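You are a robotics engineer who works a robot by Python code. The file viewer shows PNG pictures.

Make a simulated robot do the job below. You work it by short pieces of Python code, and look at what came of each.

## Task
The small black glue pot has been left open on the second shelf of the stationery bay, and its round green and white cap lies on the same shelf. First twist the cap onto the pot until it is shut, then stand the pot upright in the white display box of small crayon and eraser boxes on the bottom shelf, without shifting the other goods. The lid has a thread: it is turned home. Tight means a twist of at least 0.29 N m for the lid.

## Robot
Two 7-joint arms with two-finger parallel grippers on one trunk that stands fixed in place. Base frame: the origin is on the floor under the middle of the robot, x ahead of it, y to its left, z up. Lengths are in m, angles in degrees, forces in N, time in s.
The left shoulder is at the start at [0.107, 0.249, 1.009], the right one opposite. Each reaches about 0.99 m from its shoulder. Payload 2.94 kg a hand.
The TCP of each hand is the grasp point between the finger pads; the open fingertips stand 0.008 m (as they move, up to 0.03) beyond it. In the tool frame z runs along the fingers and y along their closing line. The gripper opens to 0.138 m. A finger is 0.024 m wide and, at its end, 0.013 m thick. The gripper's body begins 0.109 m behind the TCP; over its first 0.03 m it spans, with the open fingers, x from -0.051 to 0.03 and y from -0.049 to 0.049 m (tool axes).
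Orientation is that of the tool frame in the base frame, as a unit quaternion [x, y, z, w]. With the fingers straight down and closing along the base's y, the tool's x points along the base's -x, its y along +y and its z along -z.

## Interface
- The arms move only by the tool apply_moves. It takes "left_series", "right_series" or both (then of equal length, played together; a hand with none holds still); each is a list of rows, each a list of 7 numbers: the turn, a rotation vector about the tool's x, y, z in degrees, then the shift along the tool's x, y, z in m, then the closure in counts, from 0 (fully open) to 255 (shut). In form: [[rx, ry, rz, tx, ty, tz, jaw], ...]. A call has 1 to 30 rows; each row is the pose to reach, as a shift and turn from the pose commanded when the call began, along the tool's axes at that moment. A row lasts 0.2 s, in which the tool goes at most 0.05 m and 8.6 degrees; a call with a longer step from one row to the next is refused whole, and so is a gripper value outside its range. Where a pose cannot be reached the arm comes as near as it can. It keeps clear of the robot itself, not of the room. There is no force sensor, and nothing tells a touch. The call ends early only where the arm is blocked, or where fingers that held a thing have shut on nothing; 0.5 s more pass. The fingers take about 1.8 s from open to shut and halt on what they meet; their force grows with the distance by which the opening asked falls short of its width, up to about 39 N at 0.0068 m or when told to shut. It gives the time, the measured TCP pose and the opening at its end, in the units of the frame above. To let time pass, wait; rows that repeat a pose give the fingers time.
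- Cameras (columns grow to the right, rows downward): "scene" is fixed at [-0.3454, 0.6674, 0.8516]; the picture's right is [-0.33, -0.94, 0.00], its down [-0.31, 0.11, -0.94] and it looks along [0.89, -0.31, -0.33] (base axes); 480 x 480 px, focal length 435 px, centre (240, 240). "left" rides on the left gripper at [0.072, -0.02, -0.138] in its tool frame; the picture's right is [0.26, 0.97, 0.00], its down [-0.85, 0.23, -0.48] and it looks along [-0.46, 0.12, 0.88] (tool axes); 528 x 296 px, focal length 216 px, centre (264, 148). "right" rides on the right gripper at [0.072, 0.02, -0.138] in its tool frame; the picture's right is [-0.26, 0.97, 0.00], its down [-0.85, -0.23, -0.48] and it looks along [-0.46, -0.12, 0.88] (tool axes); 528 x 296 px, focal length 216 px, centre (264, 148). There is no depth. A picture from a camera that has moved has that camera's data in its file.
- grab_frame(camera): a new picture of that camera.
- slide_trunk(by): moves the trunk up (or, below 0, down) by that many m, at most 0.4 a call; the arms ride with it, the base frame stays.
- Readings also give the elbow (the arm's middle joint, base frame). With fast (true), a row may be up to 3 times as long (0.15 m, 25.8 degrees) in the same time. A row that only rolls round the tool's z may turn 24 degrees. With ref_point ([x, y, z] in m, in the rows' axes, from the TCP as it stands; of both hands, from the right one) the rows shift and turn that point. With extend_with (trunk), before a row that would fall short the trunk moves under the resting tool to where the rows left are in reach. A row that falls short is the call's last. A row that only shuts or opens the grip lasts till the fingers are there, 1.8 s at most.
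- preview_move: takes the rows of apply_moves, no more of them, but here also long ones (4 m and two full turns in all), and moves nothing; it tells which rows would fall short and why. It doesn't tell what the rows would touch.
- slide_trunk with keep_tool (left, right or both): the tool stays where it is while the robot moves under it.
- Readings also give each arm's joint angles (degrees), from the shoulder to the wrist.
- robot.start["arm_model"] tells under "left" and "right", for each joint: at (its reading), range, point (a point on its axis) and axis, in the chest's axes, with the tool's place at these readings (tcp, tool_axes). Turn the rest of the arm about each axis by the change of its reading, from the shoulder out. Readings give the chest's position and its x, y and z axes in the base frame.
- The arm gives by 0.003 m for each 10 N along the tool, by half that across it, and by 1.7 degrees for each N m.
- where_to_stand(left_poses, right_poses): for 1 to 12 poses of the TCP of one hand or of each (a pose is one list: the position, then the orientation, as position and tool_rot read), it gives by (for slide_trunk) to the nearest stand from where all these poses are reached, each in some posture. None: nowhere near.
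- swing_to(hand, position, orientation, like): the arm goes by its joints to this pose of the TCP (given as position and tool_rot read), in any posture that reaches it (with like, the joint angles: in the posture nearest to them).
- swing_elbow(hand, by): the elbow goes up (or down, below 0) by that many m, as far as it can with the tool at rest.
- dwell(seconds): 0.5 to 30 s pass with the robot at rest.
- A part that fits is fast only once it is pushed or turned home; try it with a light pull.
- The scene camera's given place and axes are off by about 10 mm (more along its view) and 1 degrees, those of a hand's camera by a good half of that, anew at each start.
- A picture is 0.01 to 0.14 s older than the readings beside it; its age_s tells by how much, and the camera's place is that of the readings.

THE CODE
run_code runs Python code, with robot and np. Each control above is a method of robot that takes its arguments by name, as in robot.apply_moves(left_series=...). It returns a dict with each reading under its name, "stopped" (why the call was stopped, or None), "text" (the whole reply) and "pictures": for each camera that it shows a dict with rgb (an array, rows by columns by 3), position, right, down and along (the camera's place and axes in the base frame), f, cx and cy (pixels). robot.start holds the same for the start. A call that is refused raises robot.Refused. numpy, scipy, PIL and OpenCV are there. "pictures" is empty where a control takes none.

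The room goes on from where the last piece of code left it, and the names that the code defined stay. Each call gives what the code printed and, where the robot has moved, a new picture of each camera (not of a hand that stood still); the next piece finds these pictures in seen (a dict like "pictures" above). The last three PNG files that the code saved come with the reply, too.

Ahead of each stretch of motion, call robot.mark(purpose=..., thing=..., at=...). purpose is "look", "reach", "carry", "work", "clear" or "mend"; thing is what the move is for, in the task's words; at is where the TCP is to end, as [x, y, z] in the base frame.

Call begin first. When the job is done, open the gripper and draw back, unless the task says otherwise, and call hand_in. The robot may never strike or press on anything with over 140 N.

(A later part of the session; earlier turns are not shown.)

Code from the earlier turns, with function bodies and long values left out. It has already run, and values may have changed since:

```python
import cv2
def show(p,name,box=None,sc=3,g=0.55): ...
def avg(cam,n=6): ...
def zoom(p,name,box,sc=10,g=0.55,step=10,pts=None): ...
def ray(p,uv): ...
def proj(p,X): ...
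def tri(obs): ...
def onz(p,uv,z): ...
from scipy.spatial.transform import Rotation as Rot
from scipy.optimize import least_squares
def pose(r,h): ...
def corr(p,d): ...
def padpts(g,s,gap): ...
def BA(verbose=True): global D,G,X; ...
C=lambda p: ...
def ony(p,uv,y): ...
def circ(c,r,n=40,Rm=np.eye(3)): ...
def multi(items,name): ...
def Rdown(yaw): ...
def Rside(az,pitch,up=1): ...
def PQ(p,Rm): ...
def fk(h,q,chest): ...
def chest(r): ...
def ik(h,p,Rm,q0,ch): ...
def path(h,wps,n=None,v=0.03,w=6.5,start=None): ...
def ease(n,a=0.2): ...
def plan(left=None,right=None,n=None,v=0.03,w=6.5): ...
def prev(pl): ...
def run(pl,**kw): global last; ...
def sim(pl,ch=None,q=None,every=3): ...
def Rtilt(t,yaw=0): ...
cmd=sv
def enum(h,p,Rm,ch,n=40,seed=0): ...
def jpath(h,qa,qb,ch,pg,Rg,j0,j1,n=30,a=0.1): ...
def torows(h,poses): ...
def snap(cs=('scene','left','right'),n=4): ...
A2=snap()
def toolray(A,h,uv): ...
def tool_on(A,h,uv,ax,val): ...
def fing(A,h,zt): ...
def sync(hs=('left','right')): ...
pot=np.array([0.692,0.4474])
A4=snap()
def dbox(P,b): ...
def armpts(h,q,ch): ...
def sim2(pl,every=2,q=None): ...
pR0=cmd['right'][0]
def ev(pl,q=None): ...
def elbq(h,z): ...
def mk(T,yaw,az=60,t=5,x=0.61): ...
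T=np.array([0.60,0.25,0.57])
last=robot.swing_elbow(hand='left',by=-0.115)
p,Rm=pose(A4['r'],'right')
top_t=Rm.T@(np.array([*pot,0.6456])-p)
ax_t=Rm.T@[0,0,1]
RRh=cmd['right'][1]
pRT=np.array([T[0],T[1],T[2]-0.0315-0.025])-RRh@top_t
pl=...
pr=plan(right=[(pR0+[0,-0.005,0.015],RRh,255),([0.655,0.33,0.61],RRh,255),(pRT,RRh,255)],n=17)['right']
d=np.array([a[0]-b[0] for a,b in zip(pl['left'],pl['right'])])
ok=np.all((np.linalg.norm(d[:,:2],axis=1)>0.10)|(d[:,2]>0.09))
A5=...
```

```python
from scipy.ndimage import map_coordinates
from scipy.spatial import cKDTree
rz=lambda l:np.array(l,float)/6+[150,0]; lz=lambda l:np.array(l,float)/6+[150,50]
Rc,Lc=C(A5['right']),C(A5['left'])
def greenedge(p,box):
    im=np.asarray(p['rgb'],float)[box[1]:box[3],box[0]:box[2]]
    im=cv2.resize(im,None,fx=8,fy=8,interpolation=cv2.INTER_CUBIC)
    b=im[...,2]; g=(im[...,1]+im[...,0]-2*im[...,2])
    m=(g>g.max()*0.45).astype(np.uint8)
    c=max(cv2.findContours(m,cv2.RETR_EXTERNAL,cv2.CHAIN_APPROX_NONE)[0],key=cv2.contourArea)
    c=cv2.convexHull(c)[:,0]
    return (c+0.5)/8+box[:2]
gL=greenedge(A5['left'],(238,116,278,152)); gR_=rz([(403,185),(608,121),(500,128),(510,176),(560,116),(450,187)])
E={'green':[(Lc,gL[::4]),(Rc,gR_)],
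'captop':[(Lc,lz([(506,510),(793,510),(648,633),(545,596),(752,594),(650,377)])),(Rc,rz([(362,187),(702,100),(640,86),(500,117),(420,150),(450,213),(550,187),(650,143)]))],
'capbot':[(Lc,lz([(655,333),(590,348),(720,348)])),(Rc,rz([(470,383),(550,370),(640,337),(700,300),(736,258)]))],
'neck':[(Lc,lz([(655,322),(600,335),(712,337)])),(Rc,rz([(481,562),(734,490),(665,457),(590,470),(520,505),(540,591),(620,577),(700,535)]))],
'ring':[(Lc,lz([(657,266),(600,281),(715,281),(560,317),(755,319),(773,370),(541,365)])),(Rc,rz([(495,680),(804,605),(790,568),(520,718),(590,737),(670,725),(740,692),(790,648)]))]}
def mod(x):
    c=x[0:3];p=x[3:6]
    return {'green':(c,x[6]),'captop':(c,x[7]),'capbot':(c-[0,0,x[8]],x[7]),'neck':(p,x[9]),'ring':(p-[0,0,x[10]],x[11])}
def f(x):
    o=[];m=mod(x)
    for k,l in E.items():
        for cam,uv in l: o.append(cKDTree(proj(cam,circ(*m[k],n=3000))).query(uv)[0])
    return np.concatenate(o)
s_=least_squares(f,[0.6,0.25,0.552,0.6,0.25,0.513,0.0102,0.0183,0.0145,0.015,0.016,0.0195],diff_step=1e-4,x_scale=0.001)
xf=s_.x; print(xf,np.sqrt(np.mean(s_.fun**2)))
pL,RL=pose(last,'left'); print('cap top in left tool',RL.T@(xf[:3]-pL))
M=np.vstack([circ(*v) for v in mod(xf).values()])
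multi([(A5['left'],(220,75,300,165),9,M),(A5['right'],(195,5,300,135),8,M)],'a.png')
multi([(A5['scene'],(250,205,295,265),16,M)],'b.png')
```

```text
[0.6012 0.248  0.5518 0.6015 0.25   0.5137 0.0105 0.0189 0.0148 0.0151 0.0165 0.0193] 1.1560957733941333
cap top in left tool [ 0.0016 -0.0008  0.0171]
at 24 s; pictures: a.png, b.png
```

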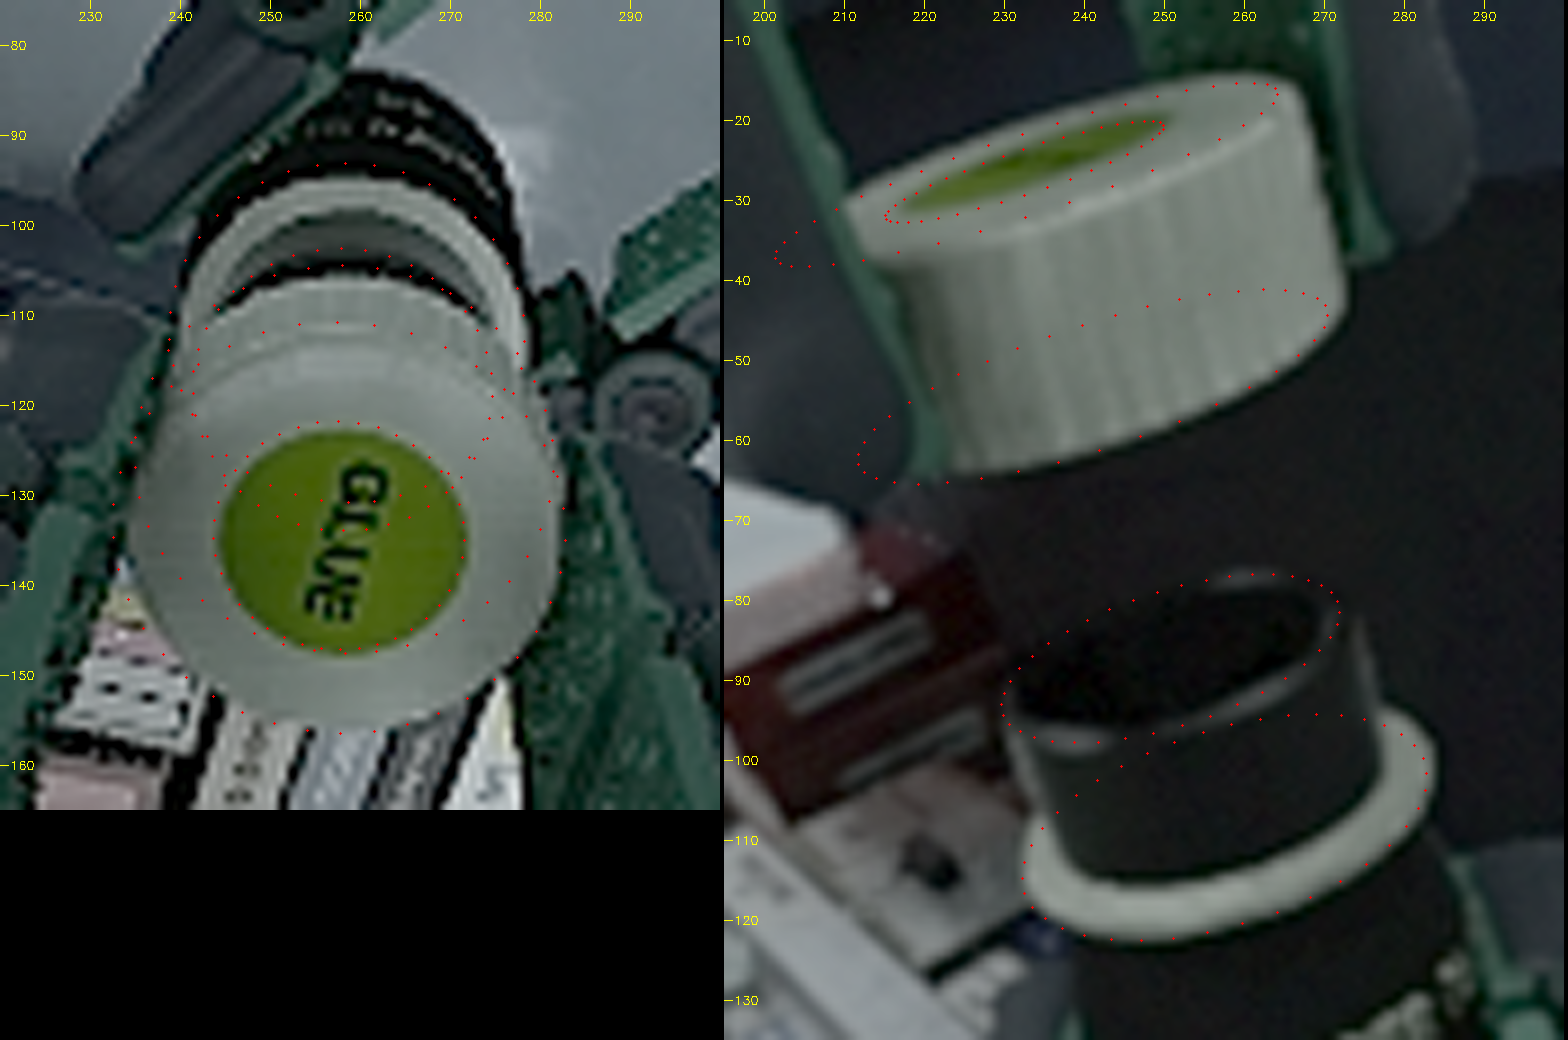

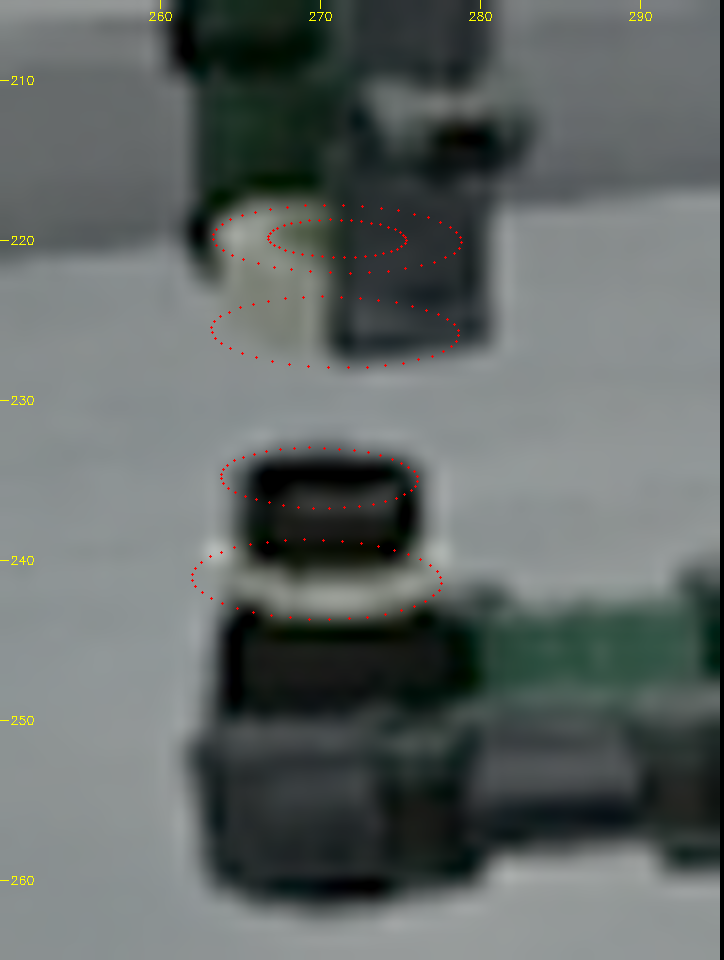

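```python
E['captop'][1]=(Rc,rz([(704,104),(650,85),(500,117),(420,150)]))
def sh(cam,d):
    q=dict(cam); q['position']=cam['position']+d; return q
def f(x):
    o=[];m=mod(x)
    for k,l in E.items():
        for cam,uv in l:
            cc=sh(cam,x[12:15]) if cam is Rc else cam
            poly=proj(cc,circ(*m[k],n=400)).astype(np.float32)
            o.append([cv2.pointPolygonTest(poly,(float(a),float(b)),True) for a,b in uv])
    o.append(x[12:15]/0.003); o.append([(x[7]-0.0183)/0.0005])
    return np.concatenate(o)
x0=np.array([0.6,0.25,0.552,0.6,0.25,0.513,0.0102,0.0183,0.0145,0.015,0.016,0.0195,0,0,0])
s_=least_squares(lambda u:f(x0+(u-1)*0.01),np.ones(15),diff_step=3e-3)
xf=x0+(s_.x-1)*0.01; print(xf,np.sqrt(np.mean(s_.fun**2)))
print('cap top in left tool',RL.T@(xf[:3]-pL))
M=np.vstack([circ(*v) for v in mod(xf).values()])
multi([(A5['left'],(220,75,300,165),9,M),(A5['right'],(195,5,300,135),8,M-xf[12:15])],'a.png')
```

```text
[ 0.6006  0.2485  0.5512  0.6     0.2509  0.5135  0.0104  0.0183  0.0149  0.0154  0.0161  0.0194 -0.001   0.0038 -0.0013] 0.5625505053818314
cap top in left tool [ 0.001  -0.0001  0.0177]
at 24 s; pictures: a.png
```

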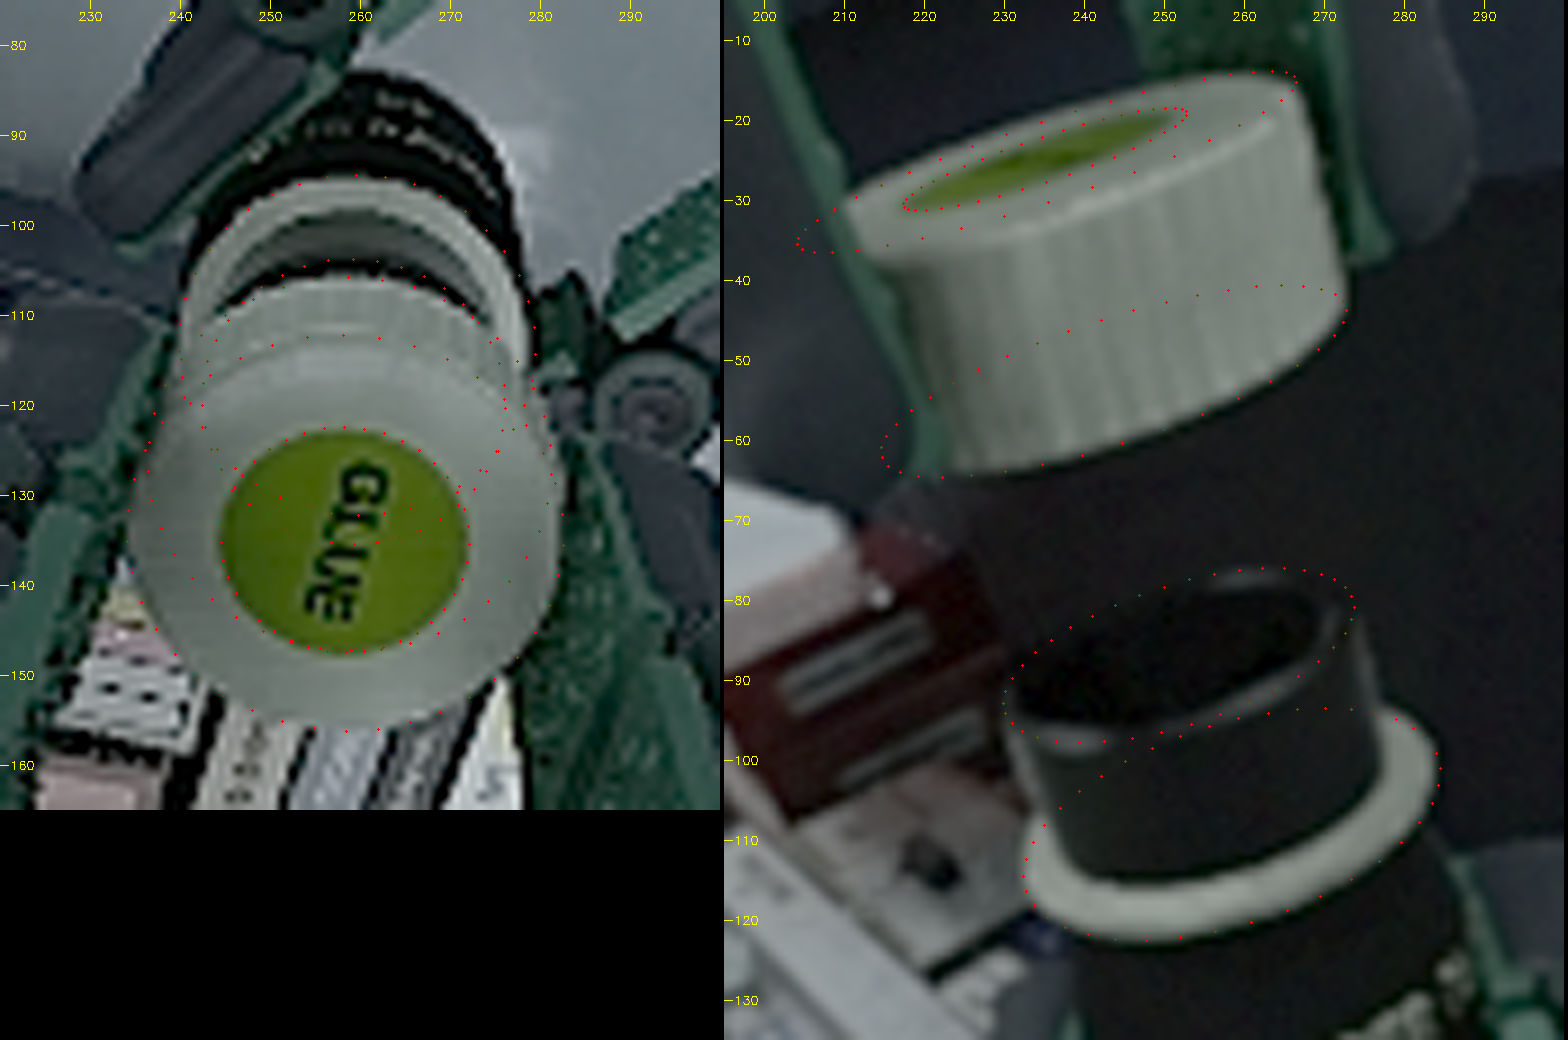

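```python
tg=cmd['left'][0]+[-0.0005,0.0019,-0.0215]
robot.mark(purpose='carry',thing='cap',at=[0.5995,0.252,0.537])
r=run(plan(left=[(tg,cmd['left'][1],255)],n=5))
A6=snap()
cap_t=RL.T@(xf[:3]-pL); potW=xf[3:6].copy()
def model(A):
    p,Rm=pose(A['r'],'left'); x=xf.copy(); x[:3]=p+Rm@cap_t; x[3:6]=potW+pose(A['r'],'right')[0]-pose(A5['r'],'right')[0]
    print('cap top',x[:3],'neck top',x[3:6])
    return np.vstack([circ(*v) for v in mod(x).values()])
def view(A,name='a.png',ov=True):
    M=model(A)
    multi([(A['left'],(220,75,300,165),7,M if ov else None),(A['right'],(200,35,310,165),7,M-xf[12:15] if ov else None),(A['scene'],(252,210,292,270),11,None)],name)
view(A6)
```

```text
time_s: 25.3
left_position: [0.5997, 0.2513, 0.5484]
left_tool_rot: [0.723, -0.691, 0.001, -0.003]
left_finger_gap: 0.0361
left_joint angles: [64.7, 72.1, -35.7, 135.5, 80.7, -99.8, 165.8]
left_elbow: [0.4083, 0.5518, 0.751]
right_position: [0.5936, 0.2396, 0.4709]
right_tool_rot: [0.67, 0.373, 0.561, -0.311]
right_finger_gap: 0.0373
right_joint angles: [85.1, 27.6, -105.0, 96.6, -52.2, -46.8, -58.8]
right_elbow: [0.5316, -0.2904, 0.648]
left joints allow a turn about the tool's z of: [340.0, -10.0]
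trunk travel left (down, up): [-0.015, 0.719]
chest position: [0.1641, 0.0004, 0.8437]
chest axes: [[0.8914, -0.0001, -0.4533], [0.0, 1.0, -0.0003], [0.4533, 0.0003, 0.8914]]
left err mm [ 0.2 -0.6 -0.1] deg [ 0.1705 -0.3197 -0.4071]
cap top [0.6    0.2503 0.5307] neck top [0.6    0.2509 0.5135]
at 25 s; pictures: scene, left, a.png
```

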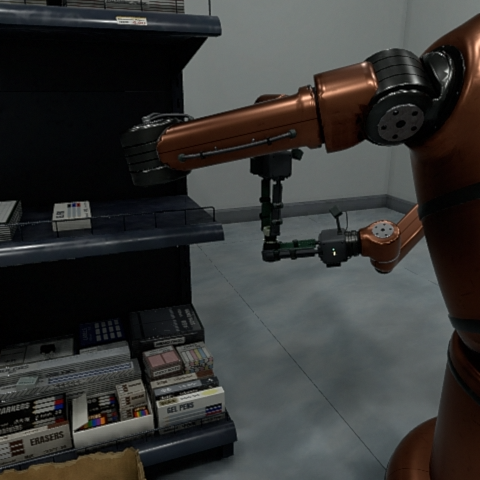

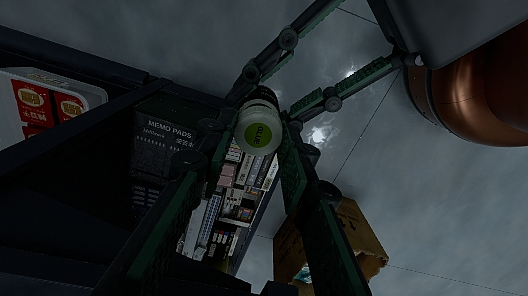

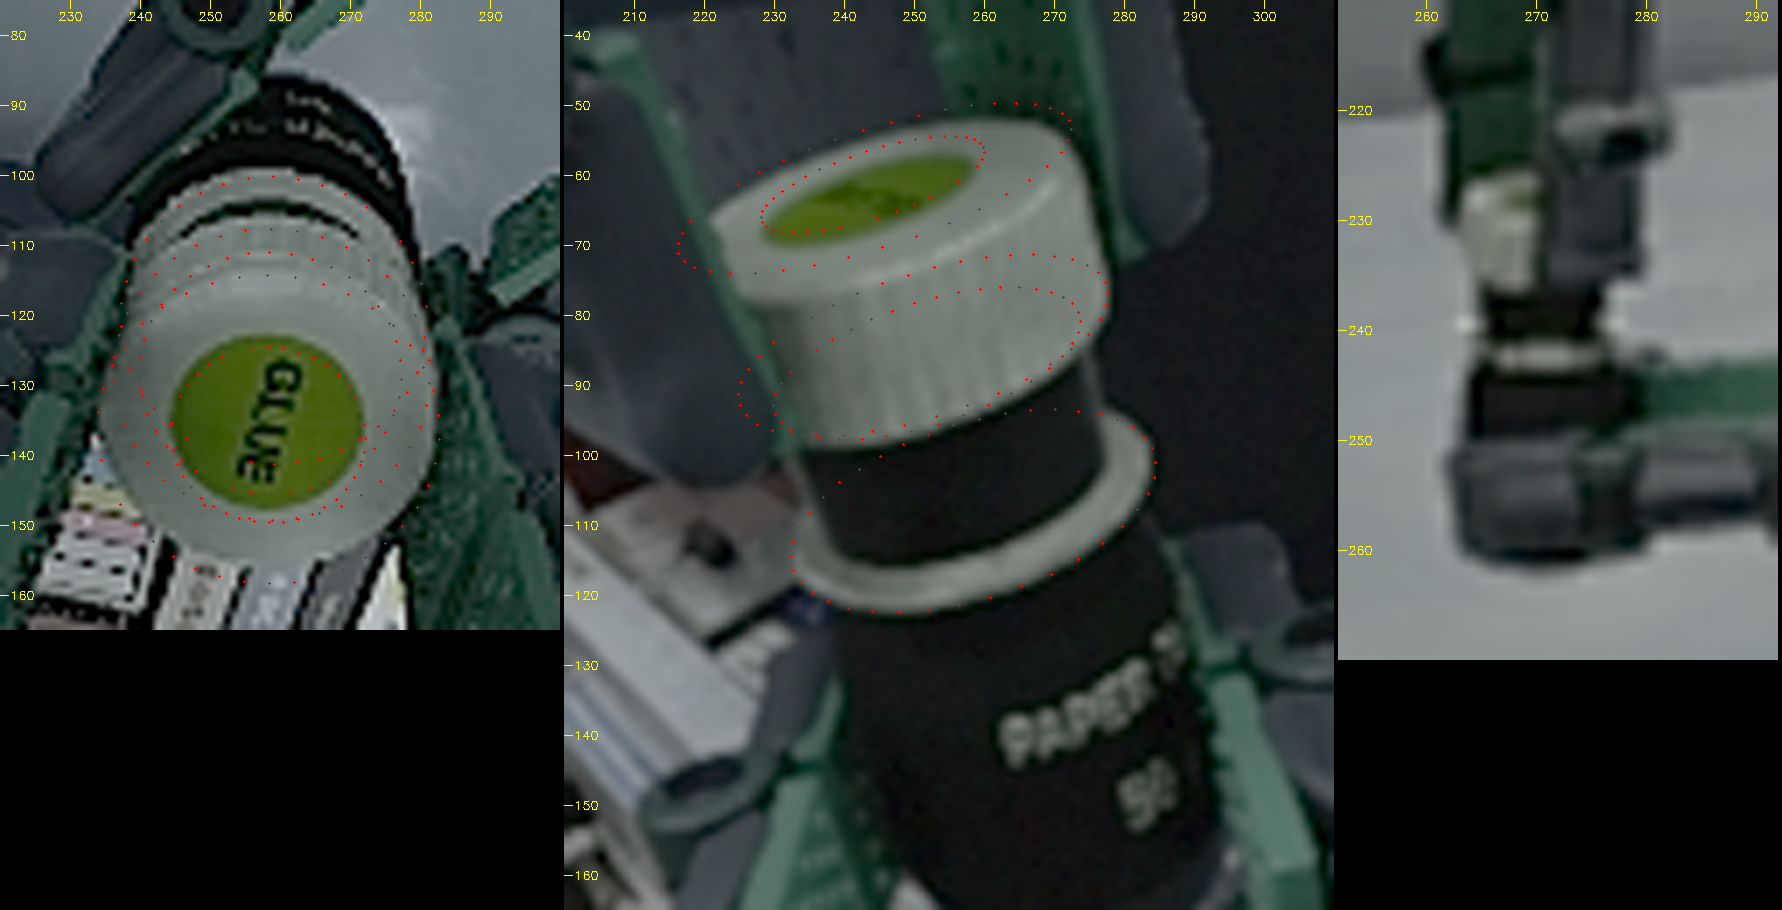

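```python
tg=cmd['left'][0]+[0,0,-0.0105]
robot.mark(purpose='carry',thing='cap',at=list(map(float,tg)))
r=run(plan(left=[(tg,cmd['left'][1],255)],n=5))
A7=snap(); view(A7)
def gc(A,h='right',box=(215,40,285,110)):
    e=greenedge(A[h],box); m=cv2.moments(e.astype(np.float32)); return np.array([m['m10'],m['m01']])/m['m00']
print(gc(A6),gc(A7),gc(A6,'left',(238,116,278,152)),gc(A7,'left',(238,116,278,152)))
print(proj(Rc,[[0.6,0.25,0.53],[0.6,0.25,0.5195]]-xf[12:15]))
```

```text
time_s: 26.8
left_position: [0.5991, 0.251, 0.5368]
left_tool_rot: [0.723, -0.691, 0.0, 0.0]
left_finger_gap: 0.0361
left_joint angles: [63.9, 71.5, -36.6, 134.9, 79.3, -99.2, 165.4]
left_elbow: [0.4045, 0.5488, 0.7453]
right_position: [0.5932, 0.2395, 0.4712]
right_tool_rot: [0.669, 0.373, 0.562, -0.311]
right_finger_gap: 0.0373
right_joint angles: [85.0, 27.5, -104.9, 96.4, -52.6, -46.8, -58.5]
right_elbow: [0.5281, -0.291, 0.6486]
left joints allow a turn about the tool's z of: [340.0, -10.0]
trunk travel left (down, up): [-0.015, 0.719]
chest position: [0.1641, 0.0004, 0.8437]
chest axes: [[0.8914, -0.0001, -0.4533], [0.0, 1.0, -0.0003], [0.4533, 0.0002, 0.8914]]
left err mm [-0.4 -0.9 -1.2] deg [ 0.     -0.     -0.4071]
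cap top [0.5993 0.25   0.5191] neck top [0.5996 0.2508 0.5138]
[243.27    63.8456] [248.4068  77.8656] [258.4282 135.1944] [258.4051 135.1981]
[[244.5695  62.216 ]
 [249.5259  78.1012]]
at 27 s; pictures: scene, left, a.png
```

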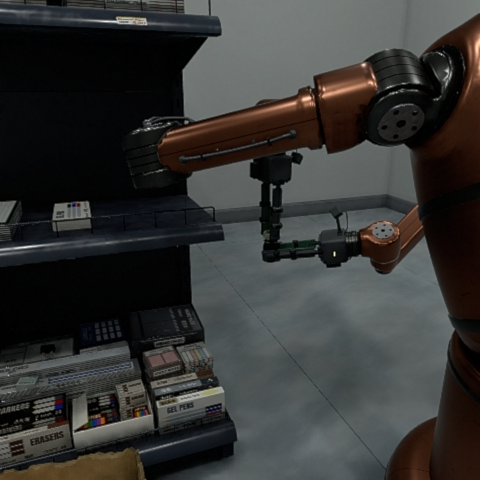

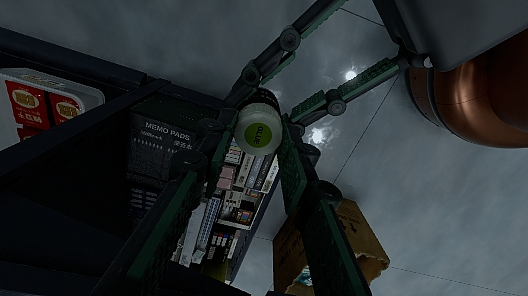

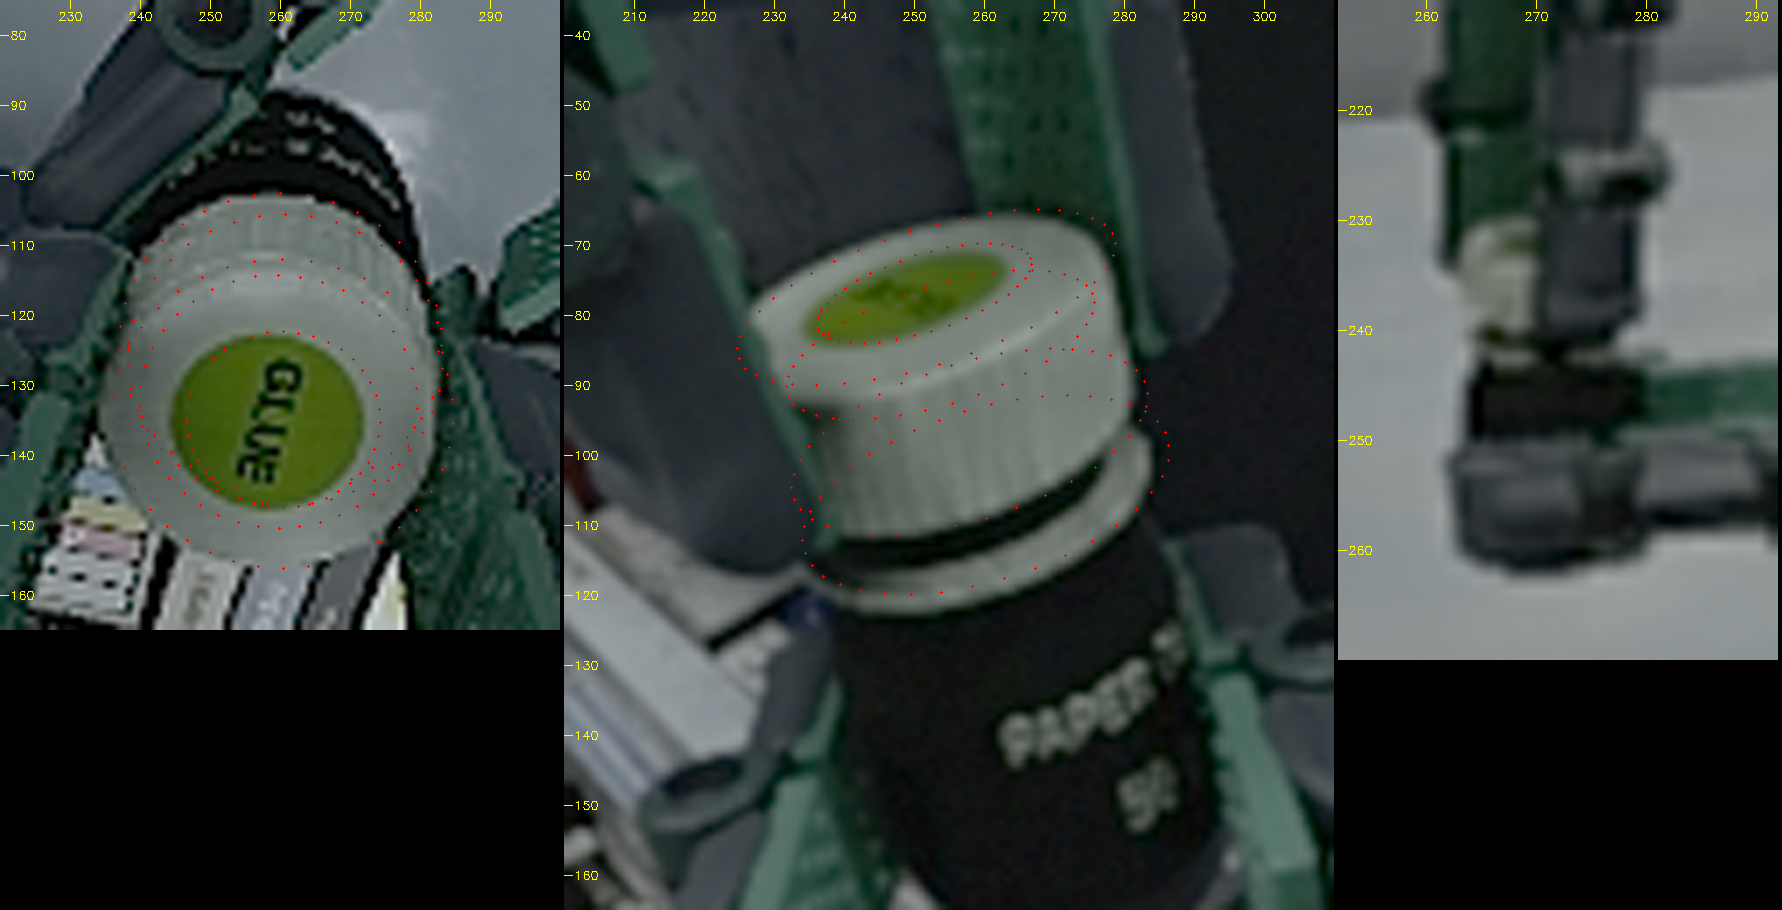

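```python
def twist(deg,dz,n,a=0.2):
    p0,R0,j=cmd['left']; off=np.array([0.0007,0,0]); c=p0+R0@off
    o=[]
    for s in ease(n,a):
        Rm=R0@Rot.from_euler('z',deg*s,degrees=True).as_matrix()
        o.append((c-Rm@off+[0,0,-dz*s**0.7],Rm,j))
    return {'left':o}
robot.mark(purpose='work',thing='cap',at=list(map(float,cmd['left'][0]-[0,0,0.003])))
r=run(twist(200,0.0028,16))
A8=snap(); view(A8,ov=False)
print(gc(A8),gc(A8,'left',(238,116,278,152)))
```

```text
time_s: 30.6
left_position: [0.5999, 0.2493, 0.5331]
left_tool_rot: [0.807, 0.591, 0.003, 0.001]
left_finger_gap: 0.0361
left_joint angles: [70.7, 76.1, -46.1, 135.3, 80.7, -92.4, -33.4]
left_elbow: [0.4108, 0.5523, 0.7817]
right_position: [0.5936, 0.2398, 0.4708]
right_tool_rot: [0.672, 0.373, 0.559, -0.311]
right_finger_gap: 0.0373
right_joint angles: [85.2, 27.6, -105.0, 96.6, -51.7, -46.7, -58.9]
right_elbow: [0.5296, -0.2915, 0.6523]
left joints allow a turn about the tool's z of: [140.0, -210.0]
trunk travel left (down, up): [-0.015, 0.719]
chest position: [0.1642, 0.0005, 0.8436]
chest axes: [[0.8913, -0.0001, -0.4534], [0.0, 1.0, -0.0003], [0.4534, 0.0003, 0.8913]]
left err mm [ 0.568  -1.2315 -2.1   ] deg [ 0.1123 -0.3444 -0.5662]
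cap top [0.6002 0.2504 0.5154] neck top [0.6    0.2511 0.5134]
[249.5117  81.1813] [259.9954 133.1434]
at 31 s; pictures: scene, left, a.png
```

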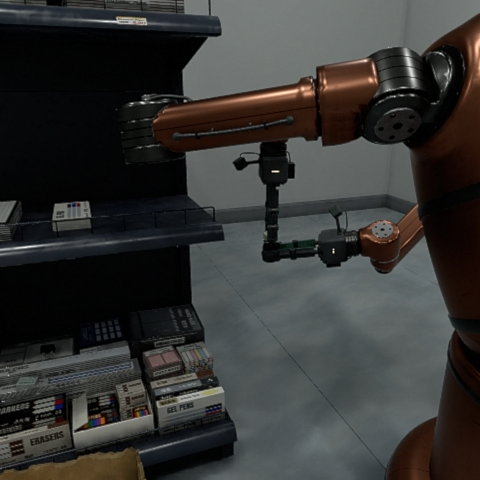

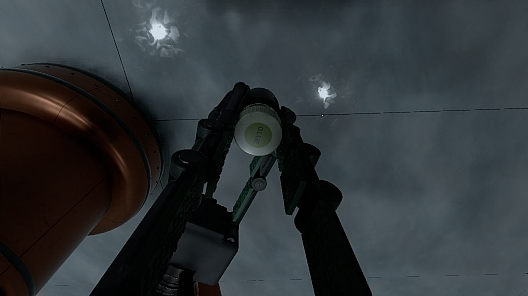

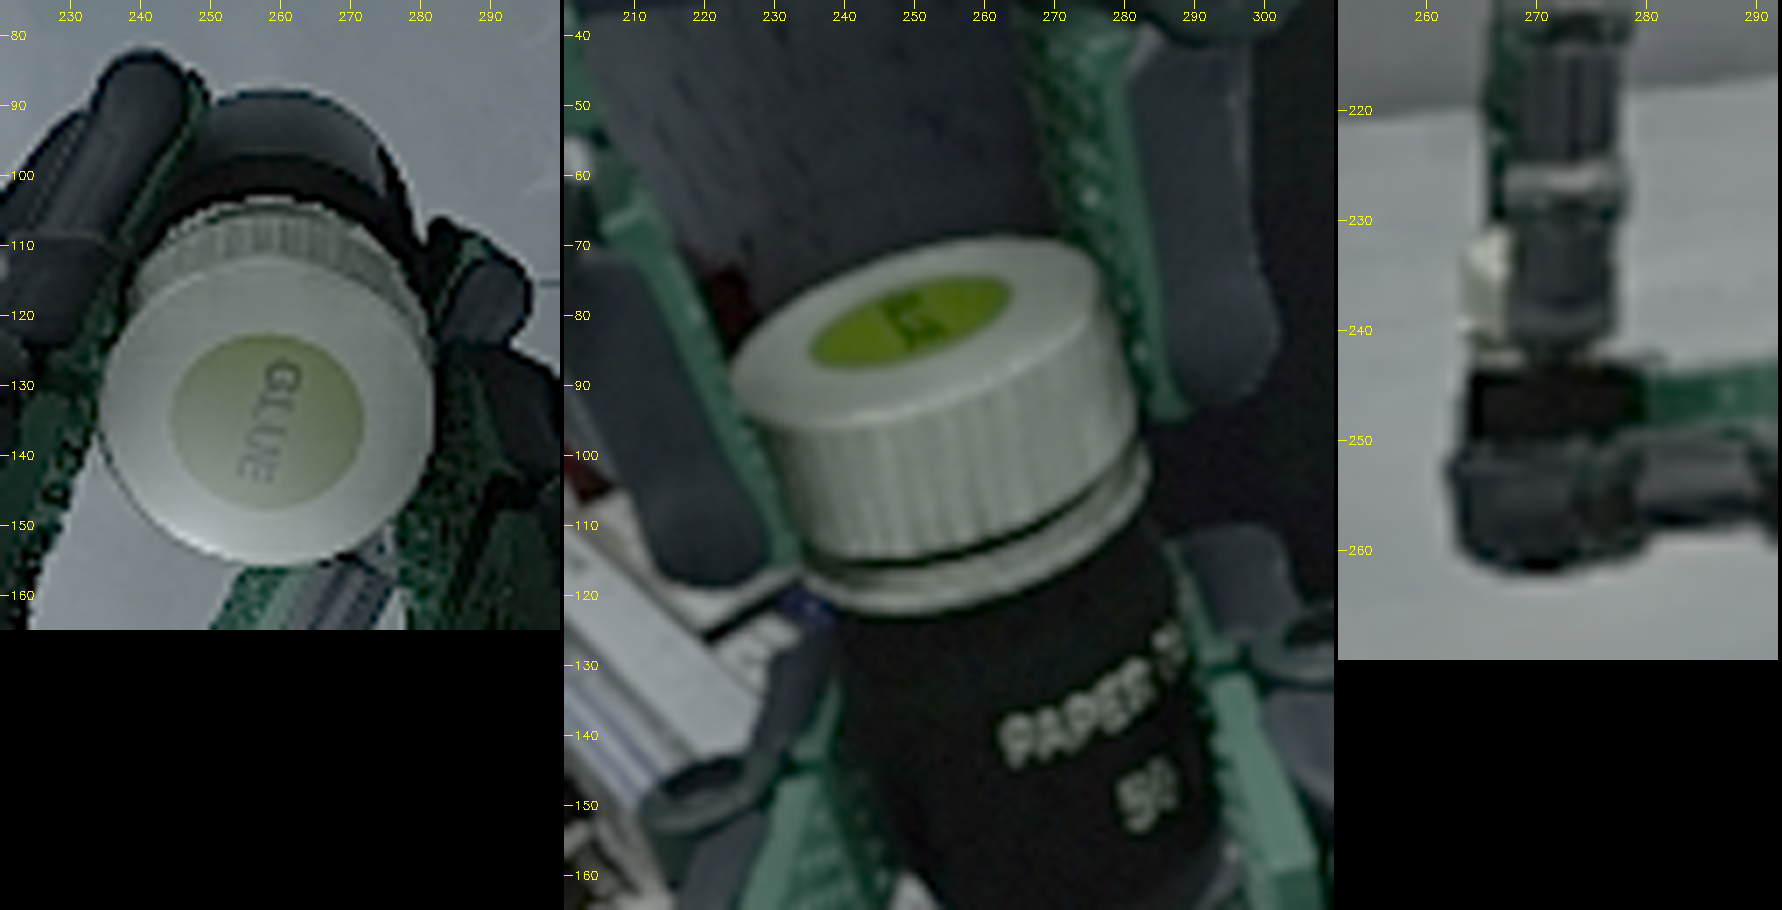

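```python
r=run(twist(95,0.0011,10))
A9=snap(); view(A9,ov=False)
print(gc(A9))
```

```text
time_s: 33.2
left_position: [0.5995, 0.2491, 0.5351]
left_tool_rot: [0.982, -0.187, 0.001, 0.003]
left_finger_gap: 0.0361
left_joint angles: [73.7, 78.0, -50.2, 135.4, 81.6, -89.4, -127.3]
left_elbow: [0.4092, 0.5564, 0.7957]
right_position: [0.5942, 0.2408, 0.4713]
right_tool_rot: [0.674, 0.367, 0.562, -0.308]
right_finger_gap: 0.0377
right_joint angles: [84.8, 27.2, -104.8, 96.5, -51.4, -47.6, -59.3]
right_elbow: [0.5237, -0.2873, 0.6469]
left joints allow a turn about the tool's z of: [40.0, -300.0]
trunk travel left (down, up): [-0.015, 0.719]
chest position: [0.164, 0.0004, 0.8438]
chest axes: [[0.8914, -0.0001, -0.4531], [0.0, 1.0, -0.0003], [0.4531, 0.0002, 0.8914]]
left err mm [ 0.6124 -2.3632  1.    ] deg [-0.3595 -0.0469  0.4368]
cap top [0.6005 0.2487 0.5174] neck top [0.6006 0.2521 0.5139]
[226.8625  99.1068]
at 33 s; pictures: scene, left, a.png
```

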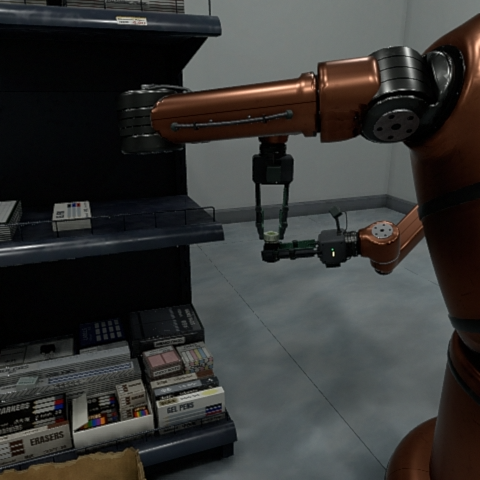

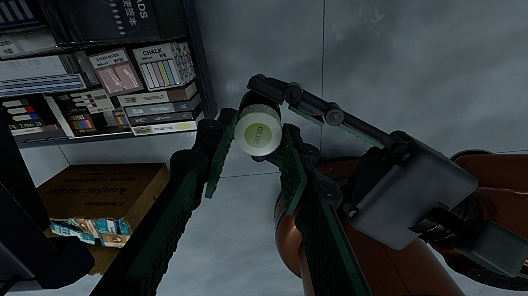

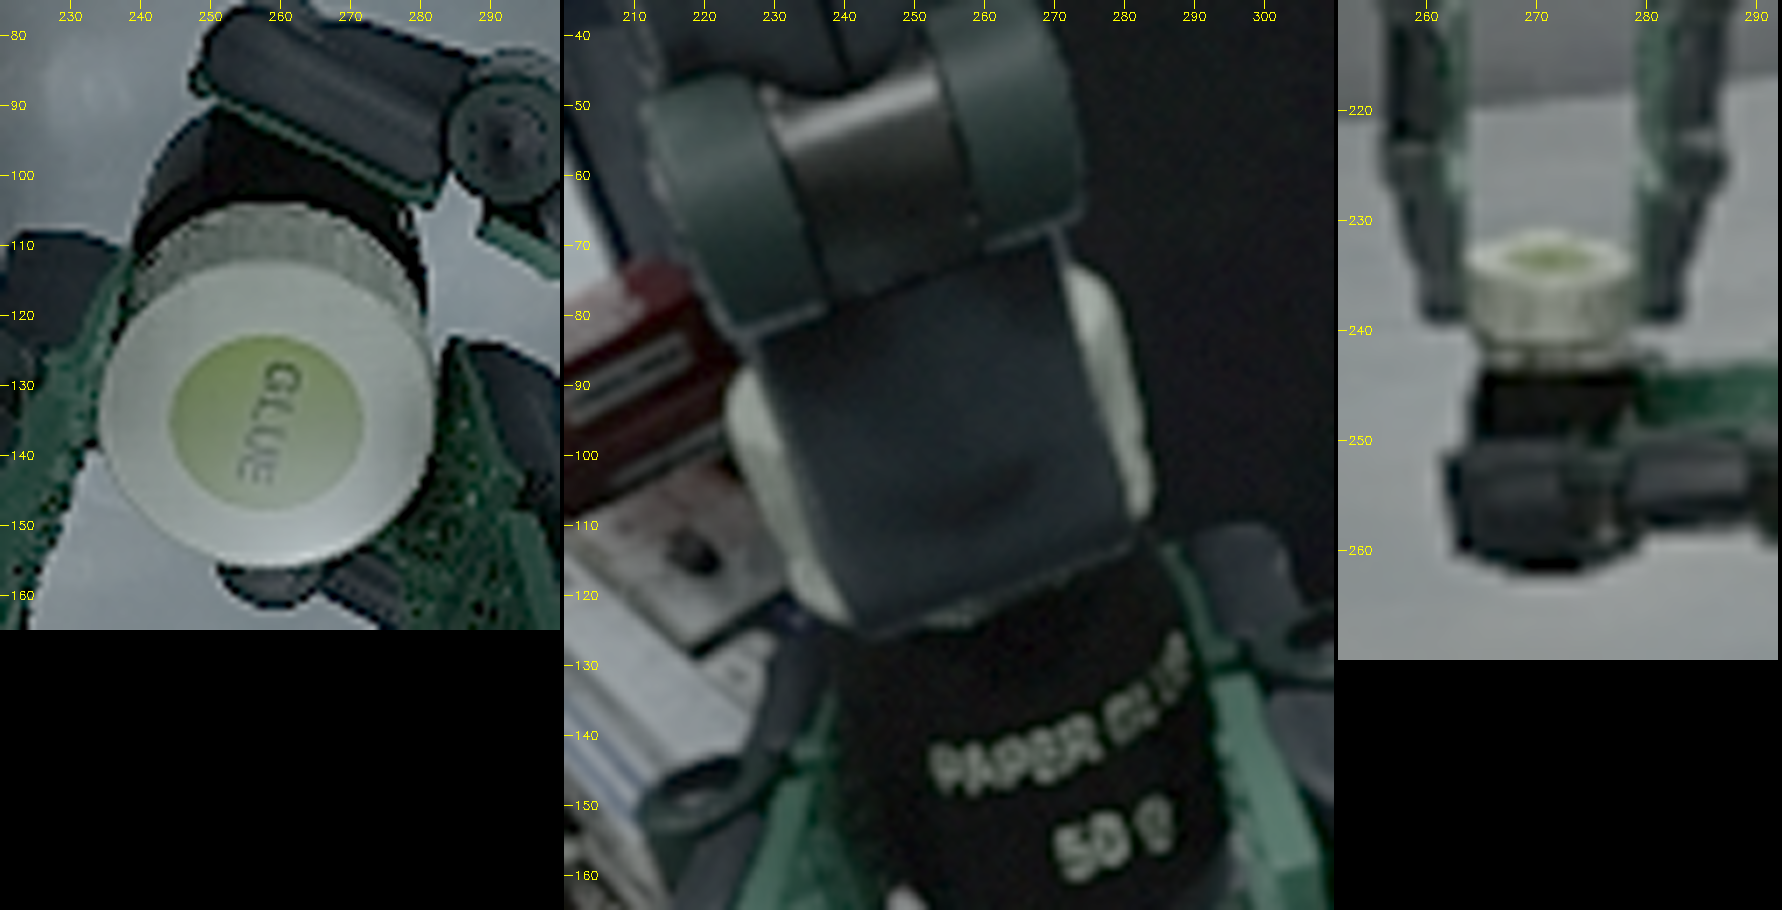

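```python
for A in (A5,A7,A8,A9):
    print(np.degrees(Rot.from_matrix(pose(A['r'],'right')[1]@cmd['right'][1].T).as_rotvec()))
def bgrot(Aa,Ab,h='right'):
    g=lambda A:(255*(np.asarray(A[h]['rgb']).mean(2)/255)**0.6).astype(np.uint8)
    a,b=g(Aa),g(Ab); m=np.zeros_like(a); m[140:290,5:150]=255; m[10:140,350:520]=255
    p0=cv2.goodFeaturesToTrack(a,150,0.02,5,mask=m); p1,st,_=cv2.calcOpticalFlowPyrLK(a,b,p0,None,winSize=(15,15))
    c=C(Aa[h]); k=st[:,0]==1
    d0=np.array([ray(c,u)[1] for u in p0[k,0]]); d1=np.array([ray(c,u)[1] for u in p1[k,0]])
    R_,e=Rot.align_vectors(d0,d1); return np.degrees(R_.as_rotvec()),e/np.sqrt(k.sum())*216
for a,b in((A6,A7),(A6,A8),(A6,A9)): print(bgrot(a,b))
```

```text
[-0.2033  0.0074  0.126 ]
[-0.125  -0.1338  0.1328]
[-0.3598  0.2899  0.1122]
[-0.1474  0.275  -0.7341]
(array([ 0.0358, -0.1044,  0.0242]), np.float64(0.38146657162773123))
(array([-0.1711,  0.2883, -0.0842]), np.float64(0.3390668448473352))
(array([ 0.1382,  0.2726, -0.8933]), np.float64(0.5993907754885077))
at 33 s; pictures: none, as the robot has not moved
```

```python
tg=cmd['left'][0]+[0,0,0.004]
robot.mark(purpose='work',thing='cap',at=list(map(float,tg)))
r=run(plan(left=[(tg,cmd['left'][1],255)],n=2))
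A10=snap()
multi([(A9['right'],(200,35,310,185),6,None),(A10['right'],(200,35,310,185),6,None),(A10['scene'],(252,210,292,270),11,None)],'a.png')
print(bgrot(A9,A10))
multi([(A5['left'],(205,170,275,230),12,None),(A5['right'],(165,145,225,205),12,None)],'b.png')
multi([(A2['right'],(275,205,340,270),12,None),(A2['left'],(265,0,360,50),10,None)],'c.png')
```

```text
time_s: 33.8
left_position: [0.5989, 0.2486, 0.5358]
left_tool_rot: [0.982, -0.187, 0.001, 0.002]
left_finger_gap: 0.0361
left_joint angles: [73.8, 78.1, -50.1, 135.6, 81.8, -89.5, -127.2]
left_elbow: [0.4093, 0.5557, 0.7991]
right_position: [0.5935, 0.2394, 0.4727]
right_tool_rot: [0.673, 0.366, 0.564, -0.309]
right_finger_gap: 0.0377
right_joint angles: [84.8, 27.2, -104.8, 96.6, -51.5, -47.7, -59.3]
right_elbow: [0.5261, -0.2879, 0.6498]
left joints allow a turn about the tool's z of: [40.0, -300.0]
trunk travel left (down, up): [-0.015, 0.719]
chest position: [0.164, 0.0004, 0.8438]
chest axes: [[0.8915, -0.0001, -0.4531], [0.0, 1.0, -0.0003], [0.4531, 0.0002, 0.8915]]
left err mm [ 0.0124 -2.8632 -2.3   ] deg [-0.2469 -0.0688  0.4368]
(array([ 0.1721, -0.1434,  0.0852]), np.float64(0.36428555475395596))
at 34 s; pictures: scene, a.png, b.png, c.png
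```

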